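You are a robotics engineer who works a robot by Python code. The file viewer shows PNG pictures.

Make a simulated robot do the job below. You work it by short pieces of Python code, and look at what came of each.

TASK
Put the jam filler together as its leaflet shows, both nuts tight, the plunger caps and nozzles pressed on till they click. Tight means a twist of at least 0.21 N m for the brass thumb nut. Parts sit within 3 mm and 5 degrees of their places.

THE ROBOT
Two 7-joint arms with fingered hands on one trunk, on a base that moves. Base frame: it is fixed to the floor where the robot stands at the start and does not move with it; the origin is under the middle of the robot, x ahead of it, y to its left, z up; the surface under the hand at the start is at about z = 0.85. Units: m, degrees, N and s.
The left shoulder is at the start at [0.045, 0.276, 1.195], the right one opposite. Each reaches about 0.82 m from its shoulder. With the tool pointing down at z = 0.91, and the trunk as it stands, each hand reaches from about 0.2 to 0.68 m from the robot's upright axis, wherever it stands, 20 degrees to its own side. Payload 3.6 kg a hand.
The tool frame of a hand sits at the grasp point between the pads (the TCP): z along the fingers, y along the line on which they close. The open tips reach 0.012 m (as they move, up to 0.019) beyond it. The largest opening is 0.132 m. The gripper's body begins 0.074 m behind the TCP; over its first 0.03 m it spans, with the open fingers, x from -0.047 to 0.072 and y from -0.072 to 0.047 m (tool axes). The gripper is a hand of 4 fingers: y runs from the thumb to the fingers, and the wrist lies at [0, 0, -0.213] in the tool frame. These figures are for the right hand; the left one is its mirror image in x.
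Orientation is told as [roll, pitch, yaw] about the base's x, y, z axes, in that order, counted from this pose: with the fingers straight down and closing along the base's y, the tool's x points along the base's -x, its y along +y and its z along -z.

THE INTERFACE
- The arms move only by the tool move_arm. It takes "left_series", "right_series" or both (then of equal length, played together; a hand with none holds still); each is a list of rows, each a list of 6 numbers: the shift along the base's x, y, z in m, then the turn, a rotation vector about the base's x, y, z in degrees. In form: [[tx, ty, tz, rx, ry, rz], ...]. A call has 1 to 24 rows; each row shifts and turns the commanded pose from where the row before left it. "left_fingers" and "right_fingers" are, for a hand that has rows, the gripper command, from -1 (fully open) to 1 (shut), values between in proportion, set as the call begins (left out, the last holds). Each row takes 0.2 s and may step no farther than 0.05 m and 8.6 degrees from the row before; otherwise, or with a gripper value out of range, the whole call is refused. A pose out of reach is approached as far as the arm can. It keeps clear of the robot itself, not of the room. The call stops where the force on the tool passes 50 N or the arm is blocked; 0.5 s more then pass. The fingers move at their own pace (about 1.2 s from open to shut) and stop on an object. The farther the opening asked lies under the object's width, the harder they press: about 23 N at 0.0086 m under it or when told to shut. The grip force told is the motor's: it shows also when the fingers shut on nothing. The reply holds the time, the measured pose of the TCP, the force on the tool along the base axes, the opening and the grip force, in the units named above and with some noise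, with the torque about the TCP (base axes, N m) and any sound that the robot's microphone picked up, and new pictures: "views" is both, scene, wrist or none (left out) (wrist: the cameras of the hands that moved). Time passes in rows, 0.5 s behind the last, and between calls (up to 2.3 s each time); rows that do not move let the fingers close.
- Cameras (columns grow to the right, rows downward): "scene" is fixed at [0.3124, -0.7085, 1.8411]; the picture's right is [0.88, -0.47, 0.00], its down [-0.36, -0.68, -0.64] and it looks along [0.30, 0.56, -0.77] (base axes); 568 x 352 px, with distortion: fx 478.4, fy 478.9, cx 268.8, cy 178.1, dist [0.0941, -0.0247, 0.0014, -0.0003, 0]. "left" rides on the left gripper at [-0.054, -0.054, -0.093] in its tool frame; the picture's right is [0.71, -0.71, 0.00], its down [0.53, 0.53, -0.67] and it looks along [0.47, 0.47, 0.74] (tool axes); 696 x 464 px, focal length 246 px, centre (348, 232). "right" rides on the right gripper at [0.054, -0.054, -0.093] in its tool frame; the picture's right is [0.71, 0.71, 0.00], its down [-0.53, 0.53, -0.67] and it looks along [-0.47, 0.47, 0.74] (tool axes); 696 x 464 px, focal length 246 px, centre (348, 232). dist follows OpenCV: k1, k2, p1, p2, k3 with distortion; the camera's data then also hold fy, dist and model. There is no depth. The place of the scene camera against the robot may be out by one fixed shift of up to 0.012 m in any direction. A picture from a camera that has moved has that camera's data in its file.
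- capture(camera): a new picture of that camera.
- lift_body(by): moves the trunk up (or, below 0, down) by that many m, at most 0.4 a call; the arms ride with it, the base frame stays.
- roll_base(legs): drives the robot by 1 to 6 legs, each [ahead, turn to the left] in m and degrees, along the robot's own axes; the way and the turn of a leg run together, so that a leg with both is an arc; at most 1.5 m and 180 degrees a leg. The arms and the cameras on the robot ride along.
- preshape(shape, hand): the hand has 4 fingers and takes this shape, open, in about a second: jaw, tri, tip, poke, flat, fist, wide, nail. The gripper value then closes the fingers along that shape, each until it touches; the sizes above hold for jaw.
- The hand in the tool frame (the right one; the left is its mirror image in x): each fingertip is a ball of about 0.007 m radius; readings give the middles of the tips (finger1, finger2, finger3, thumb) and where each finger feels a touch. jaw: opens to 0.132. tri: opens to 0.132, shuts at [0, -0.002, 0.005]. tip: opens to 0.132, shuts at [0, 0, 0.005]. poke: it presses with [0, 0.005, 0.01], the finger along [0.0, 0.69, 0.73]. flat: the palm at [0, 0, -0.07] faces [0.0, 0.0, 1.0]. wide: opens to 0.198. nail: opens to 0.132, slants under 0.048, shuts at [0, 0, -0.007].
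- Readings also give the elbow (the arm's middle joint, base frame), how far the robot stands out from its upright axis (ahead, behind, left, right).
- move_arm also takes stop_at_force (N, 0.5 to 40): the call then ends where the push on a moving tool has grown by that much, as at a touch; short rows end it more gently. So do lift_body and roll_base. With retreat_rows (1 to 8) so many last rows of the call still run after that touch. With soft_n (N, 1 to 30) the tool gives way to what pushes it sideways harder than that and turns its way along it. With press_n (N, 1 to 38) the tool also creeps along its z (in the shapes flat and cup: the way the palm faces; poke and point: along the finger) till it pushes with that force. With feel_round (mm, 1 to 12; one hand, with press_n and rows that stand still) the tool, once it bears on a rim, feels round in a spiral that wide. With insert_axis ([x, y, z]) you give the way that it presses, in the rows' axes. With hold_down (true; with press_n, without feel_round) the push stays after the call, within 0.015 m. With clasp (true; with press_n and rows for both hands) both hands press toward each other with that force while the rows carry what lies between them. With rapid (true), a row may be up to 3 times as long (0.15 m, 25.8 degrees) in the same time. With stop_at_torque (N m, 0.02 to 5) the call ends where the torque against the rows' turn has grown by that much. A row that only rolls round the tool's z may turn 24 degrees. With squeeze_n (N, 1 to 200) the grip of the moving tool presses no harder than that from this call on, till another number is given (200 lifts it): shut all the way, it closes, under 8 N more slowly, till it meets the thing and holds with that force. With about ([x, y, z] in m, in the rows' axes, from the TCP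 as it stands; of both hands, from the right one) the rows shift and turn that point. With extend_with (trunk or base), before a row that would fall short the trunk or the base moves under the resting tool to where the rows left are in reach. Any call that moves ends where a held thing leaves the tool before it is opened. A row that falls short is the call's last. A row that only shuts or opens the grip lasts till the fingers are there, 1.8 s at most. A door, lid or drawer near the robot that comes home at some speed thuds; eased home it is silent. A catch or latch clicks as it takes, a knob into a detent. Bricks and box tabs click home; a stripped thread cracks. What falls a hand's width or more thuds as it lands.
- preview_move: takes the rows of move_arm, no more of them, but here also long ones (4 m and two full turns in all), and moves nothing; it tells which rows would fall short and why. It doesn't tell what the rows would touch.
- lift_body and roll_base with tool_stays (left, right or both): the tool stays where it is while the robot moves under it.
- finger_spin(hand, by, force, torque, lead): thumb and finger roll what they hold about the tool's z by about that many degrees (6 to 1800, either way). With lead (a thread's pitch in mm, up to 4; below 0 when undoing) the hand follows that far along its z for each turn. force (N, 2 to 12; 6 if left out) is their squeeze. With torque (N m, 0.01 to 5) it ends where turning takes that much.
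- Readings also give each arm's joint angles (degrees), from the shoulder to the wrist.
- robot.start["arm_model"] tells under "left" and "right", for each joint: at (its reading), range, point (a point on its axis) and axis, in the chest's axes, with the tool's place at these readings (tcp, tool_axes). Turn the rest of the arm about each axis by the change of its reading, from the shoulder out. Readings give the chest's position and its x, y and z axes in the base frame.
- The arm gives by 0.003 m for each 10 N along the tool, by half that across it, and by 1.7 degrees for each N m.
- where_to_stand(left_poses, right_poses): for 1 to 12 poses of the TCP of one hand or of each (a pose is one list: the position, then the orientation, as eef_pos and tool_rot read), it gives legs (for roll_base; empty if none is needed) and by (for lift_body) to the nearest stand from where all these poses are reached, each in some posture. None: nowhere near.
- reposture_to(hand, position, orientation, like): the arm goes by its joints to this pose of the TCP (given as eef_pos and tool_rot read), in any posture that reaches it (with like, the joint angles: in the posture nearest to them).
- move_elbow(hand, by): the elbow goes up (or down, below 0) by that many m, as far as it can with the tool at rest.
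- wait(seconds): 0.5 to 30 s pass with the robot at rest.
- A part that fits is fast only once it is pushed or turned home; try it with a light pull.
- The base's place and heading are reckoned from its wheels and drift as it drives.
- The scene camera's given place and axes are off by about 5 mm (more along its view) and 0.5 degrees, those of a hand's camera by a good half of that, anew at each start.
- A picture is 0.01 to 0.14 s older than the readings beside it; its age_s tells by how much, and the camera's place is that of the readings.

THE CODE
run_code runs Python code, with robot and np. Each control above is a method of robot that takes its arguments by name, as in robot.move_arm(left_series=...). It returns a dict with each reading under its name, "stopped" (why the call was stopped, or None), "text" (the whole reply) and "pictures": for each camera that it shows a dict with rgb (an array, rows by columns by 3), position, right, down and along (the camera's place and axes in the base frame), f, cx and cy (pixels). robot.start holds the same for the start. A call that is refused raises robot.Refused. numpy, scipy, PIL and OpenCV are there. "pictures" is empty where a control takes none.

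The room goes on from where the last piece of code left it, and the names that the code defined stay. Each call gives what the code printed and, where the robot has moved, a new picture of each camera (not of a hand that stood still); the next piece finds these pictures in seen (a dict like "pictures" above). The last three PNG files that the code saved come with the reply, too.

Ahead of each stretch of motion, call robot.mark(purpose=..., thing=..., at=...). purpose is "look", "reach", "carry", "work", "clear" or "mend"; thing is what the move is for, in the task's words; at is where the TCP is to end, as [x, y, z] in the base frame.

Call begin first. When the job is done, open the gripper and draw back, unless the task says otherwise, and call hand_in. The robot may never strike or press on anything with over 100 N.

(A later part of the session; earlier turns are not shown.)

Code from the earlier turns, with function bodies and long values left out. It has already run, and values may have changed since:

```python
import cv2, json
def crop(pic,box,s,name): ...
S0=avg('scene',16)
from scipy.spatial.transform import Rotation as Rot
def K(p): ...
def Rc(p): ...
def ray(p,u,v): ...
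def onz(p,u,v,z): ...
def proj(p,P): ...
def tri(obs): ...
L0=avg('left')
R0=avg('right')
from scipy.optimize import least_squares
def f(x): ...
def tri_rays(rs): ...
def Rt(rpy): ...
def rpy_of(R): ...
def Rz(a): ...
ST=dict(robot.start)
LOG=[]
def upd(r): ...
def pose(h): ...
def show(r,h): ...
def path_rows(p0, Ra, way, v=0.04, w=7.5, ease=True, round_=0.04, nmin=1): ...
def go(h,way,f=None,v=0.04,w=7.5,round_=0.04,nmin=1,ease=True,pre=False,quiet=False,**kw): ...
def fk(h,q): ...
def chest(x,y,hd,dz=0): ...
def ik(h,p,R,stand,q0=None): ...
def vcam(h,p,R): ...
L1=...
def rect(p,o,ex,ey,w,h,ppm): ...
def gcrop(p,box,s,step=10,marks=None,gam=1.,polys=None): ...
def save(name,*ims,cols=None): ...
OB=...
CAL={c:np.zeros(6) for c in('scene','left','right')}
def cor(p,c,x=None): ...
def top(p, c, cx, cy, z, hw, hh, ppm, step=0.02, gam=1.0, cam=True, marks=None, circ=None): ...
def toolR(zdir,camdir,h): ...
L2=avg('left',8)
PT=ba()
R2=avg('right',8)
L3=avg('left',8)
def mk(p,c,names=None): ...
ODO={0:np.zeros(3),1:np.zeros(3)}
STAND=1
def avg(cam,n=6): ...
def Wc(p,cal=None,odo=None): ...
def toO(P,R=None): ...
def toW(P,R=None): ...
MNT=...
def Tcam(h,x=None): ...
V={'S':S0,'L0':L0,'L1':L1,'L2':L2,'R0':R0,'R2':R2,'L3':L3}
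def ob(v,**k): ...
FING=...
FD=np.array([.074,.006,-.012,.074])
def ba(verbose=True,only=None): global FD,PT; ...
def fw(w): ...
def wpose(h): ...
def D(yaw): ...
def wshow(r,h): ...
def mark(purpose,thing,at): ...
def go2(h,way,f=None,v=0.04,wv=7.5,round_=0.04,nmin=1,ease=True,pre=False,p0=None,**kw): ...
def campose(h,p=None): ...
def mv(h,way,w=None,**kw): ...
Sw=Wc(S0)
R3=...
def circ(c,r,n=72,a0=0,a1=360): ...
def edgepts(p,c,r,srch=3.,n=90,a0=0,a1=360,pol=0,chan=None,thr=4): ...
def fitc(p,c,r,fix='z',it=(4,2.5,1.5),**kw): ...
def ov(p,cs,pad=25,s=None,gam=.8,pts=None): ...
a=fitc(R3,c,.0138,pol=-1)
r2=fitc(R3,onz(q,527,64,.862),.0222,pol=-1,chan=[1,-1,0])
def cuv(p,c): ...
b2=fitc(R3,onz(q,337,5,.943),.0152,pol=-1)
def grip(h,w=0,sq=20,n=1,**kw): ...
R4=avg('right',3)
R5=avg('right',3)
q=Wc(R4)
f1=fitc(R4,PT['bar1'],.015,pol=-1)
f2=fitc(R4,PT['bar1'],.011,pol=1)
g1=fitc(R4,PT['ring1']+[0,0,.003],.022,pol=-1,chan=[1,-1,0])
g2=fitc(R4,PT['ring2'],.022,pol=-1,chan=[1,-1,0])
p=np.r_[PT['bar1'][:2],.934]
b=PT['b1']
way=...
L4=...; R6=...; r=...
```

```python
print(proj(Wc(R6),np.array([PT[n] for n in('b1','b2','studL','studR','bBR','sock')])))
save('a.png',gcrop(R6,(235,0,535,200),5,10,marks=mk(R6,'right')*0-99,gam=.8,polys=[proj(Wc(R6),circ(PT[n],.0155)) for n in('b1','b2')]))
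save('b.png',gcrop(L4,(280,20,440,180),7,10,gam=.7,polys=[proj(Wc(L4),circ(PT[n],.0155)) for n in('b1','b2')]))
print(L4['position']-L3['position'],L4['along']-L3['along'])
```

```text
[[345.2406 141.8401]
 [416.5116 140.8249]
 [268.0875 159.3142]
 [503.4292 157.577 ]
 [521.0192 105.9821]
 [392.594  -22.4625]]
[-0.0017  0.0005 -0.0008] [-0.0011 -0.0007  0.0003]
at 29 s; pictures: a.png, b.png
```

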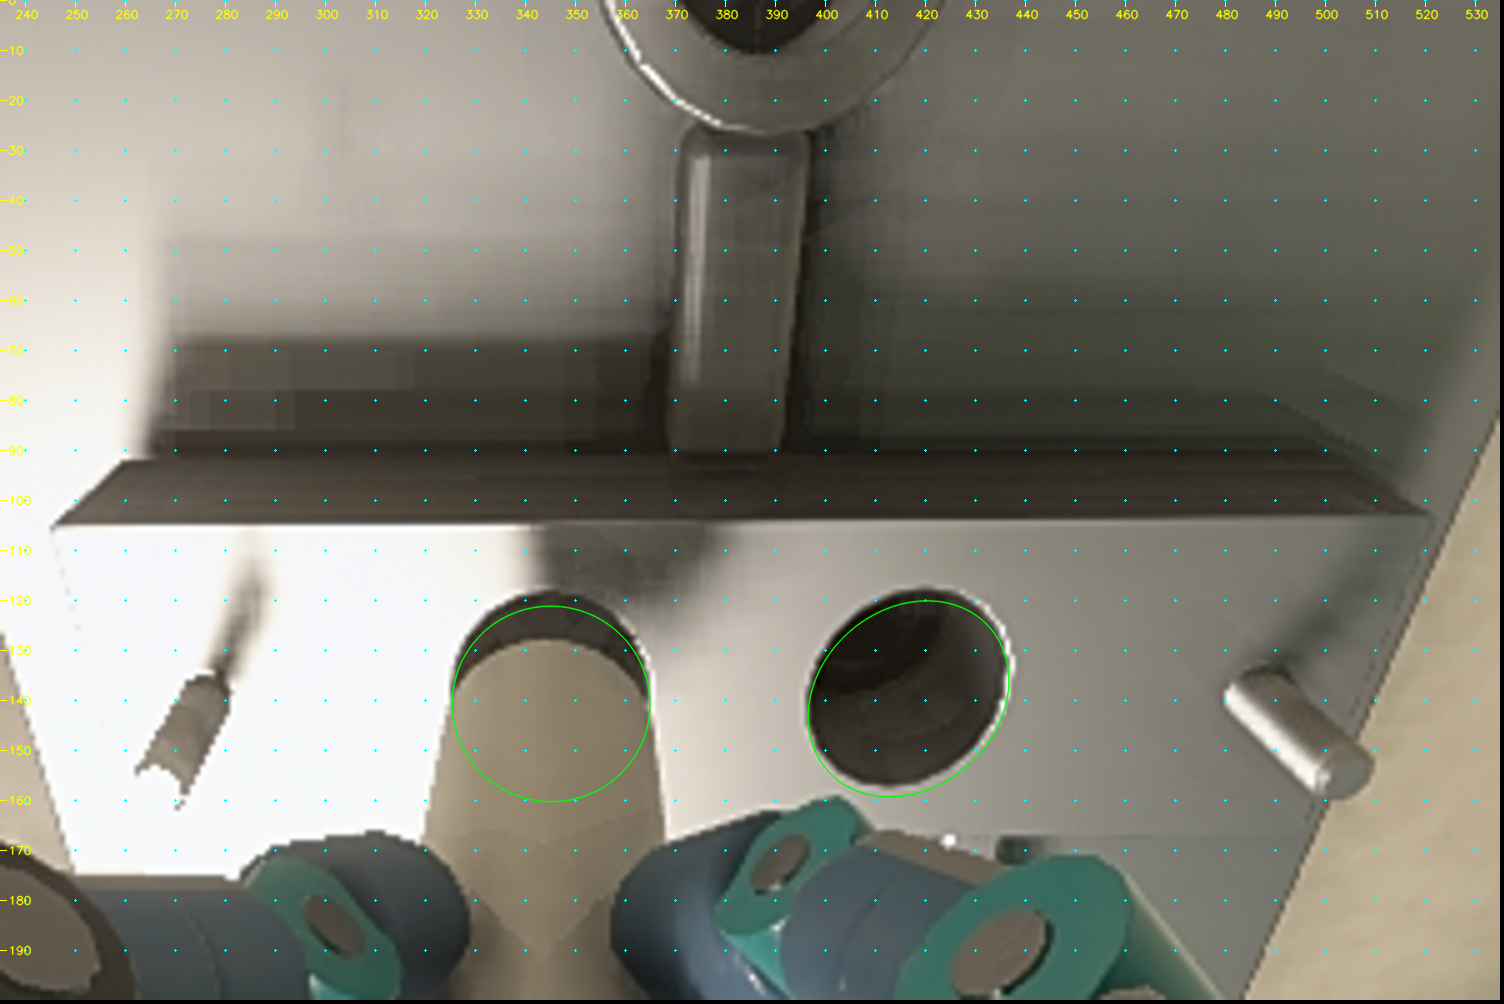

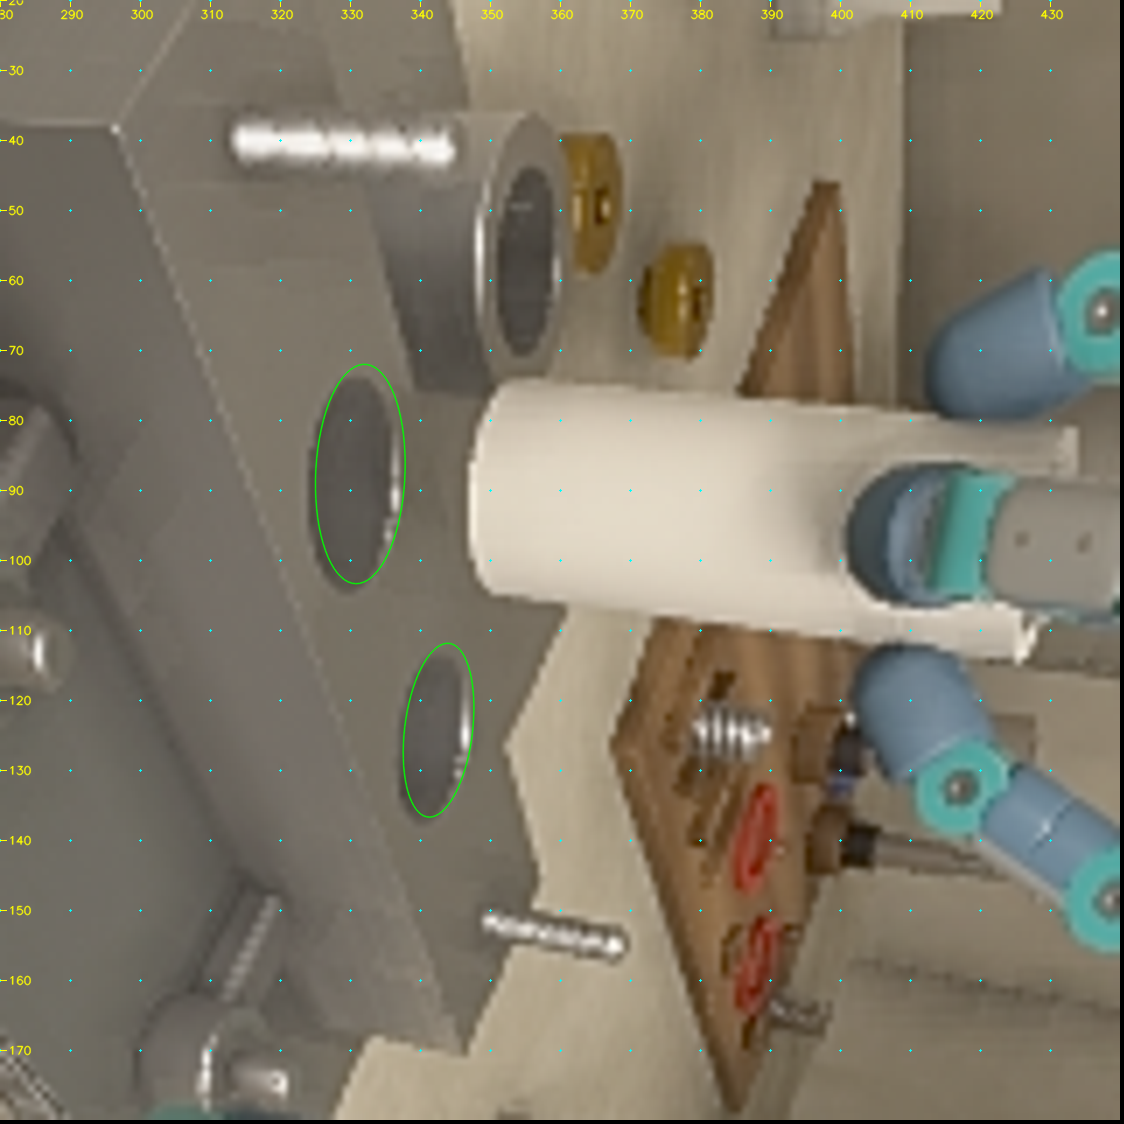

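```python
for r in LOG: print(r['clock'],r['left_eef_pos'],r['left_tool_rot'],r['right_eef_pos'],r['robot x, y, heading'],r['chest position'],r['left_joint angles'])
for p in(L3,L4): print(campose('left',p)[0],rpy_of(campose('left',p)[1]))
for i in range(3):
    c=robot.capture(camera='left');print(c['text'],campose('left',c['pictures']['left'])[0],c['pictures']['left']['age_s'])
a=cv2.cvtColor(L3['rgb'][20:120,170:300],cv2.COLOR_RGB2GRAY).astype(np.float32);b=cv2.cvtColor(L4['rgb'][20:120,170:300],cv2.COLOR_RGB2GRAY).astype(np.float32)
print(cv2.phaseCorrelate(a,b,cv2.createHanningWindow(a.shape[::-1],cv2.CV_32F)))
```

```text
4.0 [0.703, 0.1653, 1.03] [-73.6, -43.8, 90.3] [0.4373, -0.4087, 1.1107] [0.0001, 0.0024, -0.1] [0.0063, 0.0006, 1.1728] [95.3, 32.7, -108.9, 81.5, -163.3, 69.4, 75.2]
8.0 [0.3797, 0.0664, 1.0202] [-56.6, 40.0, 26.6] [0.4373, -0.4087, 1.1107] [0.0001, 0.0024, -0.1] [0.0046, -0.0004, 1.1714] [106.6, 63.1, -124.3, 124.2, -125.5, -19.8, 74.8]
17.9 [0.2759, 0.0248, 1.0191] [-56.5, 40.0, 96.3] [0.7433, -0.0867, 1.1101] [0.2051, -0.3526, 69.6] [0.2085, -0.3484, 1.1707] [106.4, 63.2, -124.1, 124.3, -125.2, -19.5, 74.3]
20.4 [0.2765, 0.0241, 1.019] [-56.5, 39.9, 96.2] [0.9253, -0.327, 1.001] [0.2051, -0.3526, 69.6] [0.2082, -0.3489, 1.1748] [105.8, 63.1, -123.9, 124.2, -125.1, -19.4, 73.9]
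22.4 [0.2764, 0.0241, 1.019] [-56.6, 39.9, 96.2] [0.9287, -0.3231, 0.9358] [0.2051, -0.3526, 69.6] [0.2082, -0.349, 1.1748] [105.8, 63.1, -123.9, 124.2, -125.1, -19.4, 73.8]
24.5 [0.2765, 0.0241, 1.019] [-56.5, 39.8, 96.3] [0.9288, -0.3231, 0.9356] [0.2051, -0.3526, 69.7] [0.2083, -0.349, 1.1748] [105.8, 63.1, -123.9, 124.2, -125.1, -19.4, 73.9]
28.8 [0.2765, 0.0246, 1.0189] [-56.5, 39.8, 96.3] [0.4712, -0.0252, 1.0066] [0.2051, -0.3526, 69.7] [0.2078, -0.3495, 1.1686] [107.2, 63.4, -124.4, 124.5, -125.3, -19.6, 74.9]
[0.2758 0.0236 1.0199] [-56.4705  39.8744  96.434 ]
[0.274  0.024  1.0191] [-56.5755  39.863   96.2649]
taken [0.274  0.024  1.0191] 0.019
taken [0.274  0.024  1.0191] 0.019
taken [0.274  0.024  1.0191] 0.019
((0.9370227751079199, -0.10233109414610908), 1.0668439172815394)
at 29 s; pictures: none, as the robot has not moved
```

```python
def setpose(p,r):
    h=p['cam'];P=np.array(r[h+'_eef_pos']);R=Rt(r[h+'_tool_rot'])
    p.setdefault('orig',{k:p[k] for k in('position','right','down','along')})
    Ro=campose(h,p['orig'])[1]
    R=Rot.from_matrix([R,Ro]).mean().as_matrix()
    C=R@MNT[h][1];p['position']=P+R@MNT[h][0];p['right'],p['down'],p['along']=C.T;p['tool']=(P,R);return p
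V['R6']=R6
f2=fitc(R6,onz(Wc(R6),416.5,138.5,.9067),.0155,pol=1);f1=fitc(R6,onz(Wc(R6),345.3,139,.9067),f2[1],fix='zr',pol=1,a0=-70,a1=95);print(f1,f2)
ob('R6',b1=cuv(R6,f1[0]),b2=cuv(R6,f2[0]),studR=(503.3,154.6),bBR=(521.3,102.9),bBL=(245,105))
def chi():
    e=np.concatenate([(proj(Wc(V[v]),PT[n])[0]-uv) for n in OB if len(OB[n])>1 for v,uv in OB[n].items()]);return np.sqrt((e**2).mean())
ba(False,['b1','b2']);print(chi())
for p,r in((L0,robot.start),(R0,robot.start),(L1,LOG[0]),(L2,LOG[1]),(R2,LOG[2]),(L3,LOG[3]),(R3,LOG[3]),(R4,LOG[4]),(R5,LOG[5]),(R6,LOG[6]),(L4,LOG[6])): setpose(p,r)
ba(True);print(chi())
```

```text
(array([ 0.4649, -0.0317,  0.9067]), np.float64(0.015338123743266008), 90, 0.07) (array([ 0.4758, -0.0861,  0.9067]), np.float64(0.015338123743266008), 90, 0.08)
scene [ 6.2997 -2.3864  4.8398] [-0.6364  0.366   0.4952]
left [1.6981 1.2359 1.7259] [ 0.2304 -0.0723 -0.1674]
right [1.3228 1.9982 5.3783] [0.0412 0.2635 0.3041]
odo 1 [-0.0033  0.0045] -1.552513097637491
b1 [ 0.4637 -0.0321  0.9063] {'L3': [0.1, -0.8]}
b2 [ 0.4747 -0.0866  0.9062] {'L3': [0.1, -0.8]}
0.34924648307150913
scene [7.9092 0.1178 1.3976] [-0.5202  0.3712  0.5199]
left [ 1.4549  0.5636 -0.0023] [ 0.1393  0.092  -0.1072]
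right [1.814  1.1597 3.3069] [-0.043  -0.0108  0.2002]
odo 1 [-0.0039  0.004 ] -1.6238261467015616
fing [ 0.069   0.0068 -0.0131  0.0693] [ 0.6 -0.6  0.4  0.6 -0.2 -0.1 -0.3  0.3  0.1 -0.6 -0.3  0.1  0.6  0.6]
nut1 [ 0.667  -0.0802  0.8646] {}
nut2 [ 0.7318 -0.1324  0.8648] {}
lBR [ 0.7557 -0.0669  0.8561] {'R0': [0.2, 0.9]}
lBL [0.6724 0.3462 0.854 ] {}
pFL [0.352  0.047  0.8659] {'L2': [-0.4, 1.0]}
studL [0.454  0.0203 0.9363] {'L0': [-0.6, -1.2], 'L2': [-0.1, 0.7]}
spigL [ 0.3951 -0.0193  0.8942] {'L2': [-0.2, 1.0]}
gs1 [0.6326 0.5707 0.8646] {}
gs2 [0.7898 0.5905 0.8736] {}
gb1 [0.6854 0.579  0.8663] {}
gb2 [0.7392 0.5862 0.8693] {}
y1 [0.6994 0.5122 0.8685] {}
y2 [0.7548 0.5238 0.8686] {}
knob [0.3305 0.2984 0.8836] {}
ball1 [ 0.7786 -0.248   0.8711] {}
noz1 [ 0.8495 -0.1027  0.9164] {}
trayA [ 0.6801 -0.2433  0.8564] {}
spr1 [ 0.7222 -0.2626  0.8898] {}
tabA [0.1767 0.5464 0.8488] {'R0': [-0.5, 1.0]}
cap1 [ 0.9205 -0.0987  0.863 ] {}
cap2 [0.454  0.5205 0.8603] {}
spigR [ 0.4182 -0.1264  0.8934] {'R2': [0.2, -0.8]}
pFR [ 0.4044 -0.2046  0.8655] {}
bFL [0.4257 0.0316 0.9054] {'L0': [0.5, -1.2], 'S': [-0.5, -0.7]}
bFR [ 0.4662 -0.1622  0.9059] {'L3': [0.9, -0.0]}
pBR [ 0.6263 -0.1597  0.8649] {'L3': [-0.2, -1.1], 'R0': [1.4, 0.3]}
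pBL [0.5757 0.0932 0.8649] {}
sock [ 0.5583 -0.0426  0.896 ] {}
b1 [ 0.4644 -0.0339  0.9062] {'R6': [-1.0, -0.1]}
b2 [ 0.4755 -0.0886  0.9066] {'L3': [0.7, 0.1]}
studR [ 0.4858 -0.142   0.9358] {'R0': [-1.0, 0.1]}
pl2 [ 0.8849 -0.4378  0.9525] {'L3': [-0.1, 0.8]}
pl1 [ 0.8585 -0.3685  0.9549] {'L3': [-1.1, 0.9]}
bBR [ 0.5135 -0.1534  0.9057] {'R0': [-0.7, 0.9]}
ring1 [ 0.7932 -0.3656  0.8647] {'L3': [0.8, 0.3]}
ring2 [ 0.7952 -0.4362  0.8647] {}
bar1 [ 0.9153 -0.3469  0.9458] {}
bar2 [ 0.9412 -0.4172  0.9469] {}
ball2 [ 0.884  -0.3985  0.8724] {}
sr1 [ 0.7664 -0.4037  0.8662] {}
0.3811218087961728
at 29 s; pictures: none, as the robot has not moved
```

```python
def snap(h,n=4):
    p=avg(h,n)
    if h!='scene': setpose(p,ST)
    return p
def mv(h,way,w=None,**kw):
    ww=[(toO(p),None) if R is None else toO(p,R) for p,R in way]
    r=go2(h,ww,f=None if w is None else fw(w),**kw)
    if not kw.get('pre'): wshow(r,h)
    return r
def rel(h,ds,w=None,**kw):
    p,R=wpose(h);ds=np.atleast_2d(ds);return mv(h,[(p+d,R) for d in ds],w=w,**kw)
tw=toW(R6['tool'][0]);print(tw)
cam=Wc(R6)['position'];az=np.degrees(np.arctan2(*(cam-tw)[1::-1]));print(az)
bo=fitc(R6,PT['b1'],.0153,fix='zr',pol=1,a0=az-75,a1=az+75)
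for dz in(.076,.078,.080):
    bb=fitc(R6,tw-[0,0,dz],.0149,fix='zr',pol=-1,a0=az-70,a1=az+70,it=(3,2,1.5));print(dz,bb,bb[0]-bo[0])
print('top',fitc(R6,tw+[0,0,.010],.011,pol=1),fitc(R6,tw+[0,0,.010],.0149,pol=-1))
# same bottom arc when it stood on the tray
t4=toW(R4['tool'][0]);c4=Wc(R4)['position'];az4=np.degrees(np.arctan2(*(c4-t4)[1::-1]))
print('R4 top',fitc(R4,PT['bar1'],.011,pol=1),fitc(R4,PT['bar1'],.0149,pol=-1))
for z in(.856,.858,.860): print(z,t4[2]-z,fitc(R4,np.r_[PT['bar1'][:2],z],.0149,fix='zr',pol=-1,a0=az4-70,a1=az4+70,it=(3,2,1.5)))
ql=Wc(L4)
def latoff(q,uv,P):
    o,d=ray(q,*uv);n=np.array([-d[1],d[0],0]);n/=np.linalg.norm(n);return n,(o-P)@n
n1,e1=latoff(ql,(353,89.6),PT['b1']);n2,e2=latoff(ql,(330.4,89.1),PT['b1']);print(n1,e1-e2)
```

```text
[ 0.4664 -0.0346  1.0066]
9.674481917048936
0.076 (array([ 0.4665, -0.0341,  0.9306]), 0.0149, 77, 0.06) [0.002  0.0005 0.0244]
0.078 (array([ 0.4659, -0.0343,  0.9286]), 0.0149, 77, 0.07) [0.0013 0.0004 0.0224]
0.08 (array([ 0.4652, -0.0344,  0.9266]), 0.0149, 79, 0.07) [0.0007 0.0003 0.0204]
top (array([ 0.4663, -0.0336,  1.0166]), np.float64(0.011164487622093936), 90, 0.05) (array([ 0.4663, -0.0336,  1.0166]), np.float64(0.015056535565236269), 90, 0.05)
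R4 top (array([ 0.9155, -0.3468,  0.9458]), np.float64(0.011100083553991), 90, 0.05) (array([ 0.9155, -0.3468,  0.9458]), np.float64(0.014915148351137253), 88, 0.05)
0.856 0.07979999999999998 (array([ 0.9151, -0.3448,  0.856 ]), 0.0149, 58, 0.07)
0.858 0.07779999999999998 (array([ 0.9152, -0.3455,  0.858 ]), 0.0149, 58, 0.07)
0.86 0.07579999999999998 (array([ 0.9154, -0.3462,  0.86  ]), 0.0149, 58, 0.07)
[0.5172 0.8558 0.    ] 0.002020096792644045
at 29 s; pictures: none, as the robot has not moved
```

```python
r=rel('right',[[-.0025,-.0007,-.021]],v=.012)
R7=snap('right');L5=snap('left')
def bar_check(P,b,dz=.0745):
    tw=toW(P['tool'][0]);cam=Wc(P)['position'];az=np.degrees(np.arctan2(*(cam-tw)[1::-1]))
    bb=fitc(P,tw-[0,0,dz],.0149,fix='zr',pol=-1,a0=az-70,a1=az+70,it=(3,2,1.5));return bb
bb=bar_check(R7,'b1');o2=fitc(R7,PT['b2'],.0153,pol=1);print(bb,o2,bb[0]-(o2[0]+f1[0]-f2[0]))
save('a.png',gcrop(R7,(300,110,460,190),6,10,gam=.8),gcrop(L5,(310,60,380,120),8,10,gam=.7))
```

```text
t=29.9 stop: None | W [ 0.4625 -0.0322  0.985 ] [  0.1  -0.1 146.1] F [0.8, -0.1, -0.8] M [0.0, -0.01, -0.02] w 0.0266 g 14.8
    right_touch [[0.0138, 0.0, 0.0053], [0.0005, 0.0125, 0.0051], [-0.0155, 0.0, 0.0051], [0.0009, -0.0154, 0.0036]]
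(array([ 0.463 , -0.0317,  0.9105]), 0.0149, 79, 0.08) (array([ 0.4747, -0.0872,  0.9066]), np.float64(0.015307950039065314), 90, 0.07) [-0.0007  0.001   0.0039]
at 30 s; pictures: scene, right, a.png
```

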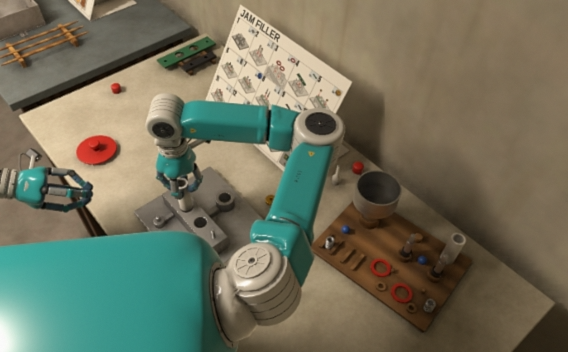

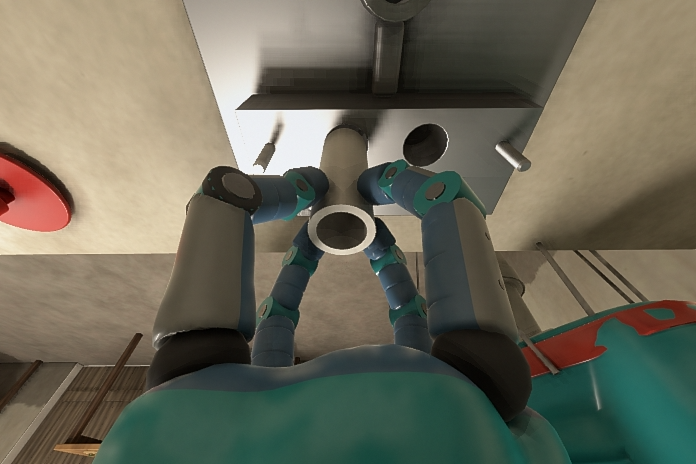

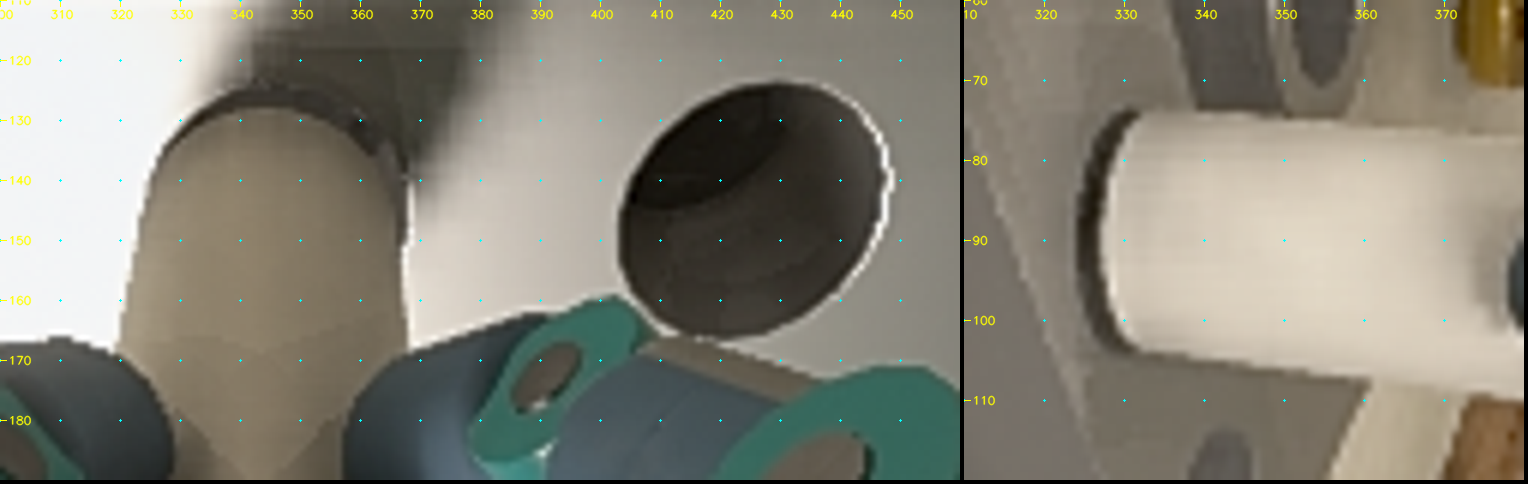

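```python
def rows_w(h,ds,**kw):
    Q=Rz(-np.degrees(ODO[STAND][2]));rows=[]
    for d in ds:
        d=np.r_[d,[0]*(6-len(d))];rows.append(np.r_[Q@d[:3],Q@d[3:]].tolist())
    w=kw.pop('w',None)
    if w is not None: kw[h+'_fingers']=fw(w)
    r=upd(robot.move_arm(**{h+'_series':rows},**kw));wshow(r,h);return r
r=rows_w('right',[[.0006,-.0009,-.001],[0,0,-.002],[0,0,-.003]]+[[0,0,-.005]]*9,stop_at_force=5)
R8=snap('right');L6=snap('left')
save('a.png',gcrop(R8,(280,110,480,270),4,10,gam=.8),gcrop(L6,(300,40,420,160),5,10,gam=.7))
```

```text
t=31.4 stop: stopped in row 5 (right hand): the force on the tool changed by as much as was asked; the commanded pose now lies on the row's line, as far along as the tool got | W [ 0.4628 -0.0341  0.9806] [  0.1  -0.1 146.1] F [-0.4, -0.4, 1.4] M [-0.01, 0.04, 0.05] w 0.027 g 14.5
   > stopped in row 5 (right hand): the force on the tool changed by as much as was asked; the commanded pose now lies on the row's line, as far along as the tool got
    right_touch [[0.0134, -0.0006, 0.0054], [-0.0004, 0.0132, 0.005], [-0.0142, -0.0007, 0.0049], [-0.0005, -0.0159, 0.0039]]
at 31 s; pictures: scene, right, a.png
```

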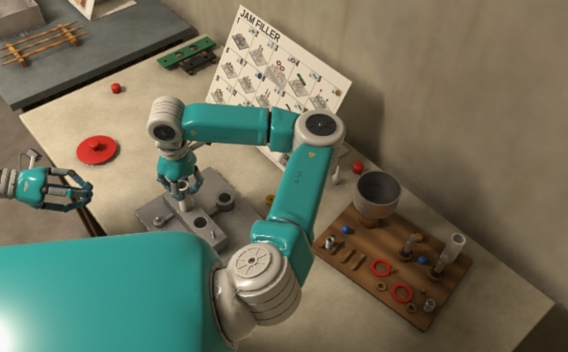

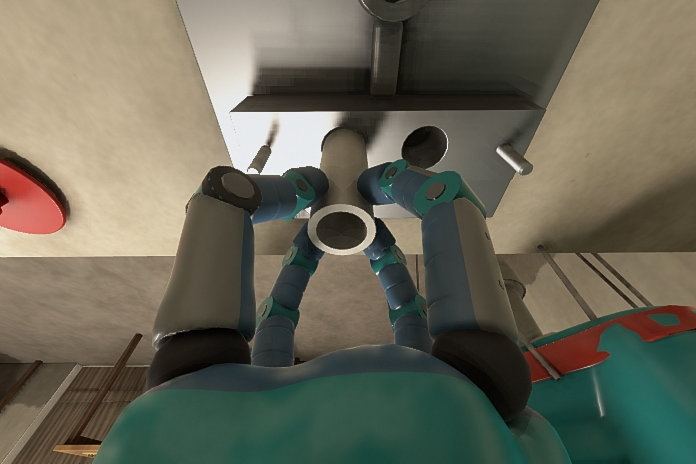

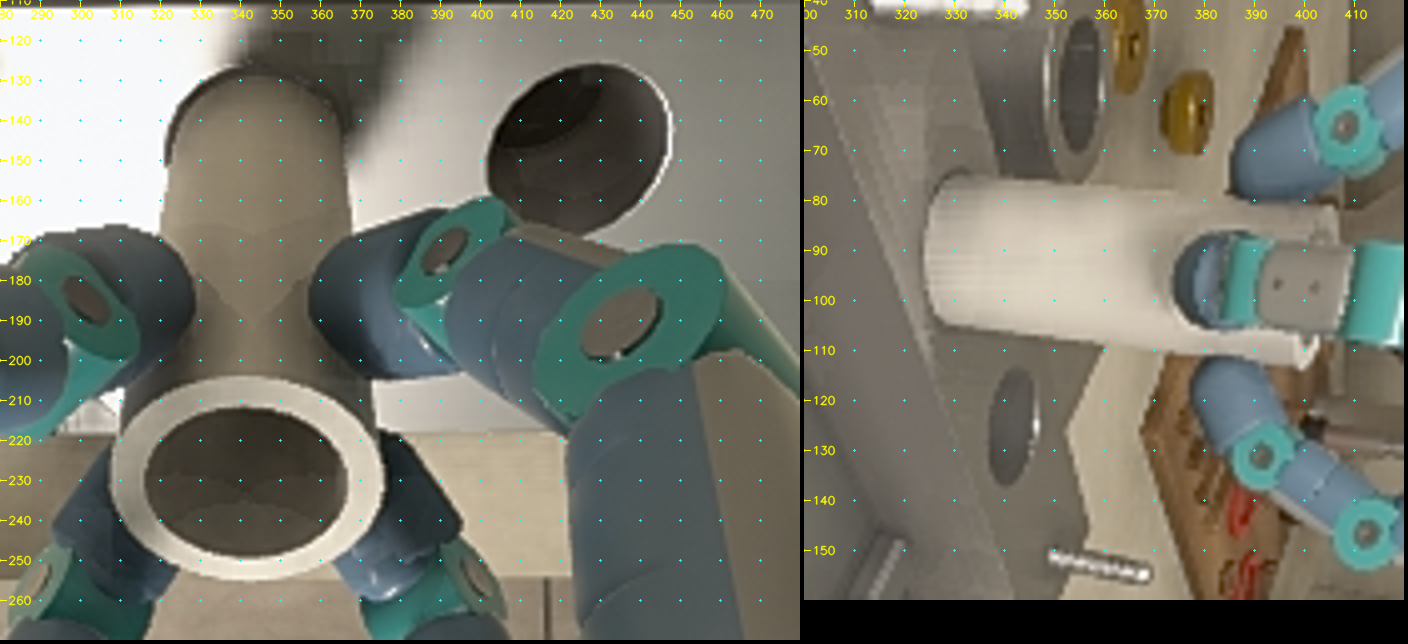

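```python
bb=bar_check(R8,'b1');o2=fitc(R8,PT['b2'],.0153,pol=1);d=bb[0]-(o2[0]+f1[0]-f2[0]);print(bb,o2,d)
r=rows_w('right',[[-d[0]/2,-d[1]/2,0]]*2+[[0,0,0]]*3,press_n=3)
R8=snap('right');L6=snap('left')
save('a.png',gcrop(R8,(280,110,480,270),4,10,gam=.8),gcrop(L6,(300,40,420,160),5,10,gam=.7))
```

```text
(array([ 0.4627, -0.0338,  0.9061]), 0.0149, 90, 0.06) (array([ 0.4746, -0.0874,  0.9066]), np.float64(0.015366390991516607), 77, 0.08) [-0.001  -0.0008 -0.0005]
t=32.9 stop: None | W [ 0.4649 -0.0332  0.9809] [  0.1  -0.1 146.1] F [-0.3, -0.3, 3.0] M [-0.07, -0.02, -0.01] w 0.0267 g 15.1
    right_touch [[0.0143, -0.0003, 0.0049], [-0.0008, 0.013, 0.0058], [-0.0149, 0.0001, 0.005], [-0.0006, -0.0161, 0.0034]]
at 33 s; pictures: scene, a.png
```

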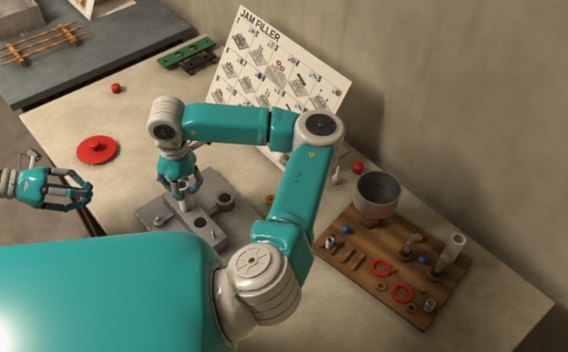

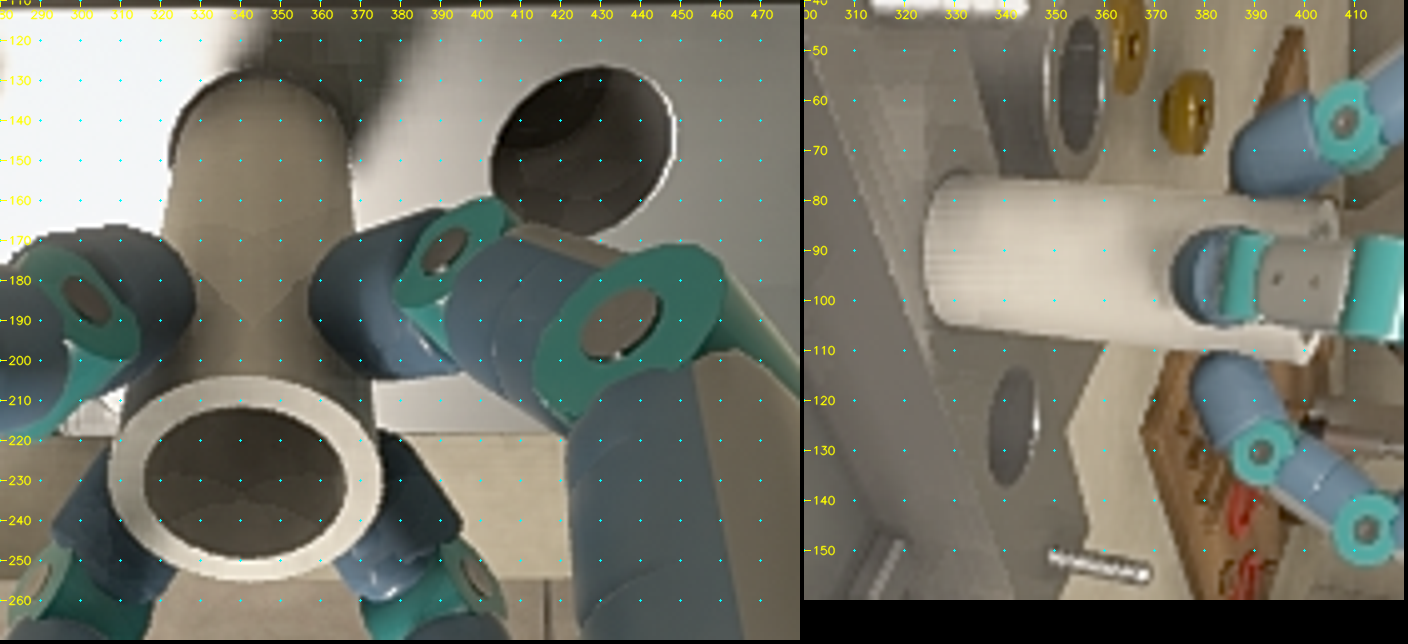

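```python
bb=bar_check(R8,'b1');o2=fitc(R8,PT['b2'],.0153,pol=1);d=bb[0]-(o2[0]+f1[0]-f2[0]);print(bb,o2,d,toW(R8['tool'][0]),toW(campose('right',R8['orig'])[0]))
print(toW(R7['tool'][0]),toW(campose('right',R7['orig'])[0]))
save('a.png',top(Wc(R8)|{'rgb':R8['rgb']},None,.4635,-.033,.9066,.03,.03,12000,.005,gam=.8),top(Wc(R7),None,.4635,-.033,.9066,.03,.03,12000,.005,gam=.8))
print(robot.capture(camera='right')['pictures']['right']['position'],R8['orig']['position'])
```

```text
(array([ 0.4645, -0.0337,  0.9064]), 0.0149, 90, 0.06) (array([ 0.4764, -0.0875,  0.9066]), np.float64(0.015374255117050676), 80, 0.07) [-0.001  -0.0006 -0.0002] [ 0.4649 -0.0332  0.9809] [ 0.4634 -0.0332  0.9793]
[ 0.4625 -0.0322  0.985 ] [ 0.464  -0.0333  0.9839]
[ 0.5428 -0.0069  1.0719] [ 0.5428 -0.0069  1.0719]
at 33 s; pictures: a.png
```

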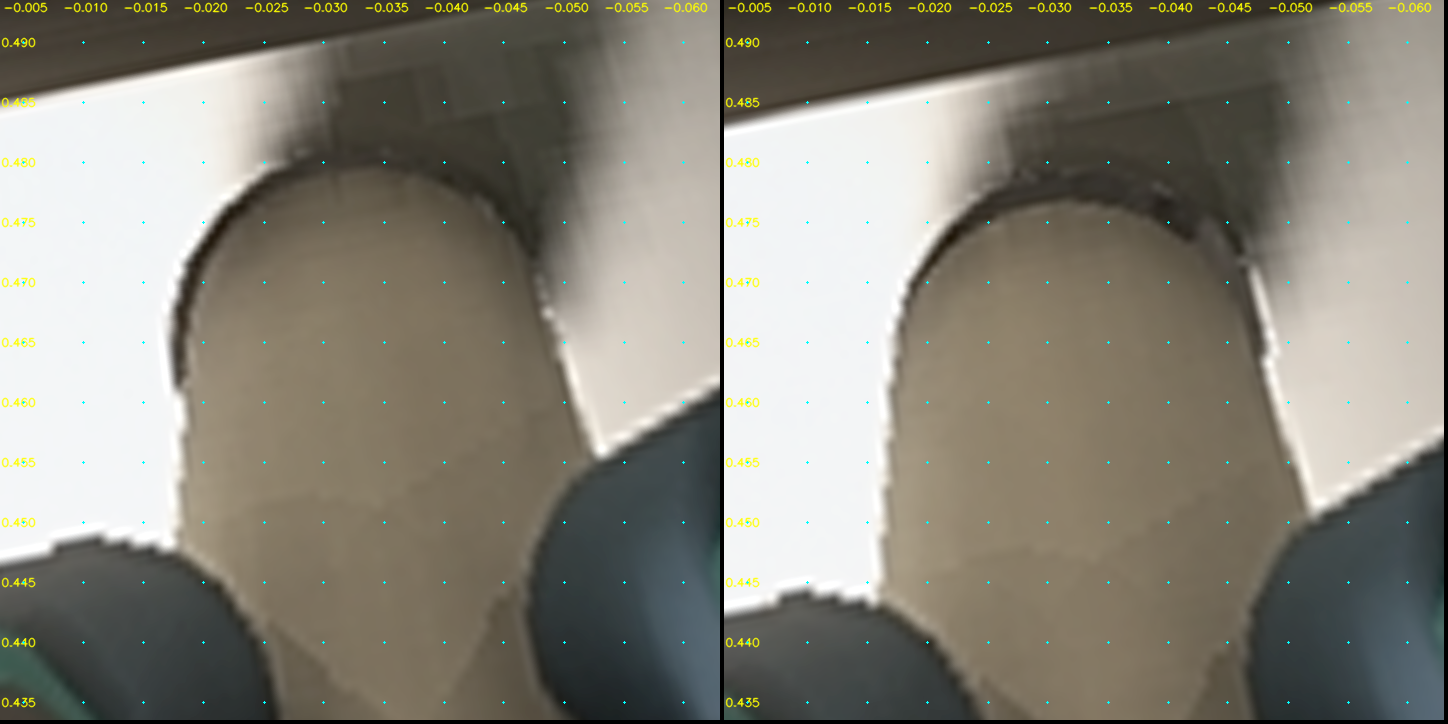

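```python
r=rows_w('right',[[.0007,-.0001,.002],[0,0,0],[0,0,-.002],[0,0,-.003]]+[[0,0,-.005]]*9,stop_at_force=7)
R8=snap('right');L6=snap('left')
save('a.png',gcrop(R8,(280,110,480,270),4,10,gam=.8),gcrop(L6,(300,40,420,160),5,10,gam=.7))
```

```text
t=36.1 stop: stopped in row 13 (right hand): the force on the tool changed by as much as was asked; the commanded pose now lies on the row's line, as far along as the tool got | W [ 0.4633 -0.0345  0.9399] [  0.   -0.1 146.1] F [0.6, 0.5, 1.2] M [-0.02, -0.01, 0.01] w 0.0278 g 15.1
   > stopped in row 13 (right hand): the force on the tool changed by as much as was asked; the commanded pose now lies on the row's line, as far along as the tool got
    right_touch [[0.0144, 0.0003, 0.0053], [-0.0002, 0.013, 0.0044], [-0.0152, -0.0007, 0.0048], [0.0002, -0.016, 0.0039]]
at 36 s; pictures: scene, right, a.png
```

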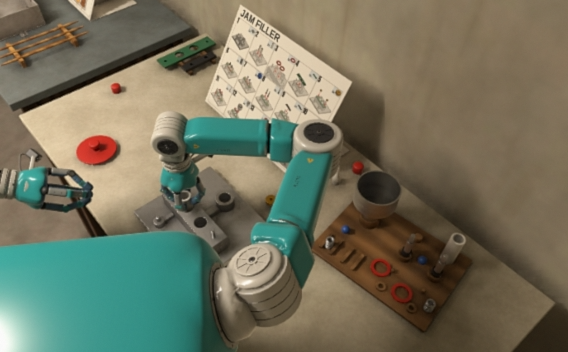

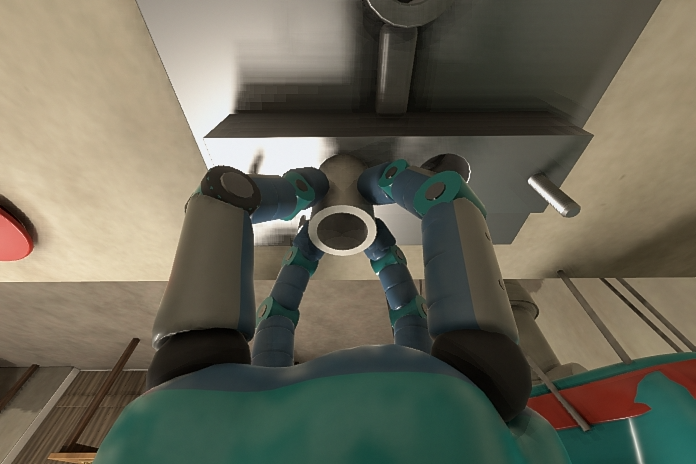

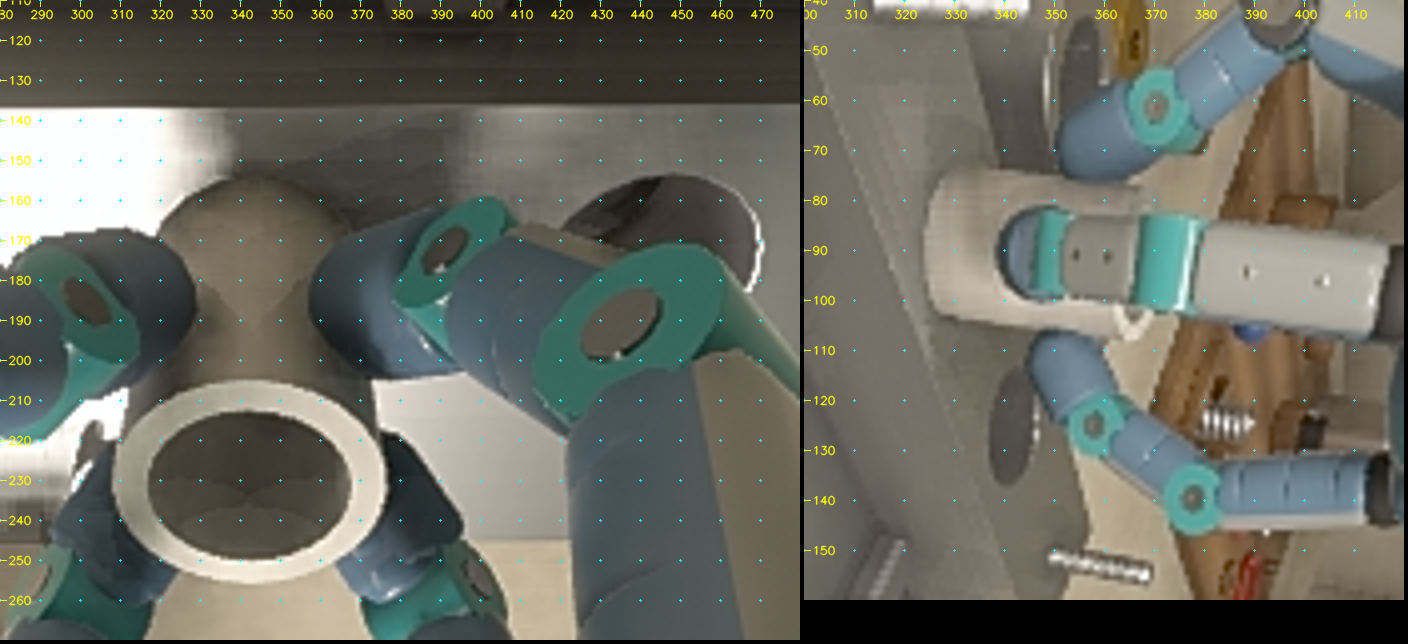

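```python
def setpose(p,r):
    h=p['cam'];P=np.array(r[h+'_eef_pos']);R=Rt(r[h+'_tool_rot'])
    p.setdefault('orig',{k:p[k] for k in('position','right','down','along')})
    Po,Ro=campose(h,p['orig']);P=(P+Po)/2
    R=Rot.from_matrix([R,Ro]).mean().as_matrix()
    C=R@MNT[h][1];p['position']=P+R@MNT[h][0];p['right'],p['down'],p['along']=C.T;p['tool']=(P,R);return p
for p,r in((L0,robot.start),(R0,robot.start),(L1,LOG[0]),(L2,LOG[1]),(R2,LOG[2]),(L3,LOG[3]),(R3,LOG[3]),(R4,LOG[4]),(R5,LOG[5]),(R6,LOG[6]),(L4,LOG[6]),(R7,LOG[7])): setpose(p,r)
def Wc(p,cal=None,odo=None,dp=None):
    q=cor(p,p['cam'],None if cal is None else cal[p['cam']]);o=(odo or ODO)[p['st']];R=Rz(np.degrees(o[2]))
    q['position']=R@q['position']+[o[0],o[1],0]+(p.get('dp',0) if dp is None else dp)
    for k in('right','down','along'): q[k]=R@q[k]
    return q
def tool(p):
    o=ODO[p['st']];Q=Rz(np.degrees(o[2]));return Q@p['tool'][0]+[o[0],o[1],0]+p.get('dp',0),Q@p['tool'][1]
from scipy.sparse import lil_matrix
def ba(verbose=True,only=None):
    global FD,PT
    names=[n for n in OB if len(OB[n])>1]
    P0=[PT[n] if n in PT else tri([(Wc(V[v]),*uv) for v,uv in OB[n].items()])[0] for n in names]
    cs=['scene','left','right'];sg=np.r_[[.01]*3,[.007]*3,[.0025]*3,[.004]*3,[.0025]*3,[.004]*3]
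    idx={v:[i for i,n in enumerate(names) if v in OB[n]] for v in V};idx={v:i for v,i in idx.items() if i}
    hv=[v for v in idx if V[v]['cam']!='scene']
    ks=[k for k in ODO if k>0];n1=22+3*len(ks);n0=n1+3*len(hv)
    uvs={v:np.array([OB[names[i]][v] for i in idx[v]]) for v in idx}
    def un(x):
        cal={c:x[6*i:6*i+6] for i,c in enumerate(cs)};odo={0:np.zeros(3)};odo.update({k:x[22+3*i:25+3*i] for i,k in enumerate(ks)})
        return cal,odo,x[18:22],dict(zip(hv,x[n1:n0].reshape(-1,3))),x[n0:].reshape(-1,3)
    def fres(cal,fd):
        res=[]
        for h in FING:
            T=Tcam(h,cal[h]);rr=fd[0] if h=='right' else fd[3]
            for (a,b,sw),uv in FING[h]:
                P=[a*fd[1],b*rr,fd[2]] if sw else [a*rr,b*fd[1],fd[2]]
                res.append(proj(T,P)[0]-uv)
        return np.ravel(res)
    def f(x):
        cal,odo,fd,dp,P=un(x);res=[x[:18]/sg,x[22:n1]/.1,x[n1:n0]/.0009,fres(cal,fd)/.6,[(fd[0]-fd[3])/.0005]]
        for v in idx: res.append(((proj(Wc(V[v],cal,odo,dp.get(v,0)),P[idx[v]])-uvs[v])/(.3 if V[v]['cam']=='scene' else .4)).ravel())
        return np.concatenate(res)
    x0=np.r_[np.concatenate([CAL[c] for c in cs]),FD,np.ravel([ODO[k] for k in ks]),np.ravel([V[v].get('dp',np.zeros(3)) for v in hv]),np.ravel(P0)]
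    r=least_squares(f,x0,x_scale=.001,loss='soft_l1',f_scale=2,max_nfev=12)
    cal,odo,FD,dp,P=un(r.x);CAL.update(cal);ODO.update(odo);PT=dict(PT);PT.update({n:P[i] for i,n in enumerate(names)})
    for v in hv: V[v]['dp']=dp[v]
    for c in cs: print(c,CAL[c][:3]*1000,np.degrees(CAL[c][3:]))
    print('odo',ks[-1],ODO[ks[-1]][:2],np.degrees(ODO[ks[-1]][2]))
    if verbose: print('fing',FD,np.round(fres(CAL,FD),1),{v:np.round(dp[v]*1000,1).tolist() for v in hv})
    for n in names:
        e={v:np.round(proj(Wc(V[v]),PT[n])[0]-uv,1).tolist() for v,uv in OB[n].items()}
        if verbose or (only and n in only): print(n,PT[n],{v:a for v,a in e.items() if max(map(abs,a))>.6})
V['R7']=R7;V['R8']=R8
ob('R7',b2=cuv(R7,fitc(R7,PT['b2'],.0153,pol=1)[0]))
save('a.png',gcrop(R8,(190,100,330,260),5,10,gam=1.5),gcrop(R8,(490,100,610,260),5,10,gam=.8))
save('b.png',gcrop(R7,(220,90,330,200),6,10,gam=1.5),gcrop(R7,(470,90,560,200),6,10,gam=.8))
def here(h):
    a,R=pose(h);b,R2_=campose(h);return (a+b)/2,Rot.from_matrix([R,R2_]).mean().as_matrix()
def mv(h,way,w=None,**kw):
    ww=[(toO(p),None) if R is None else toO(p,R) for p,R in way]
    r=go2(h,ww,f=None if w is None else fw(w),p0=here(h),**kw)
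    if not kw.get('pre'): wshow(r,h)
    return r
def rel(h,ds,w=None,dyaw=0,**kw):
    p,R=toW(*here(h));ds=np.atleast_2d(ds);return mv(h,[(p+d,Rz(dyaw)@R) for d in ds],w=w,**kw)
def release(h,w):
    r=upd(robot.move_arm(**{h+'_series':[[0]*6],h+'_fingers':fw(w)}));wshow(r,h);return r
p0=toW(here('right')[0]);b=PT['bar2']
way=[(p0+[0,0,.06],D(146)),([.60,-.15,1.04],D(125)),([.86,-.38,1.04],D(72)),([b[0]-.0015,b[1],1.0],D(66)),([b[0]-.0015,b[1],.97],D(66))]
if mv('right',way,pre=True):
    mark('clear','barrel',p0+[0,0,.06]);release('right',.056)
    mark('reach','barrel',[b[0],b[1],.935])
    r=mv('right',way,round_=.05)
    R9=snap('right')
```

```text
19 rows; every row is in reach
t=37.3 stop: None | W [ 0.4638 -0.0349  0.9402] [  0.1  -0.1 146.1] F [-0.3, -0.3, -0.6] M [0.01, 0.03, -0.02] w 0.0549 g 0.1
t=41.6 stop: None | W [ 0.9377 -0.4185  0.9718] [-0.1  0.2 66.1] F [0.1, -0.3, -0.3] M [-0.01, -0.01, 0.0] w 0.0554 g 0.1
at 42 s; pictures: scene, right, a.png, b.png
```

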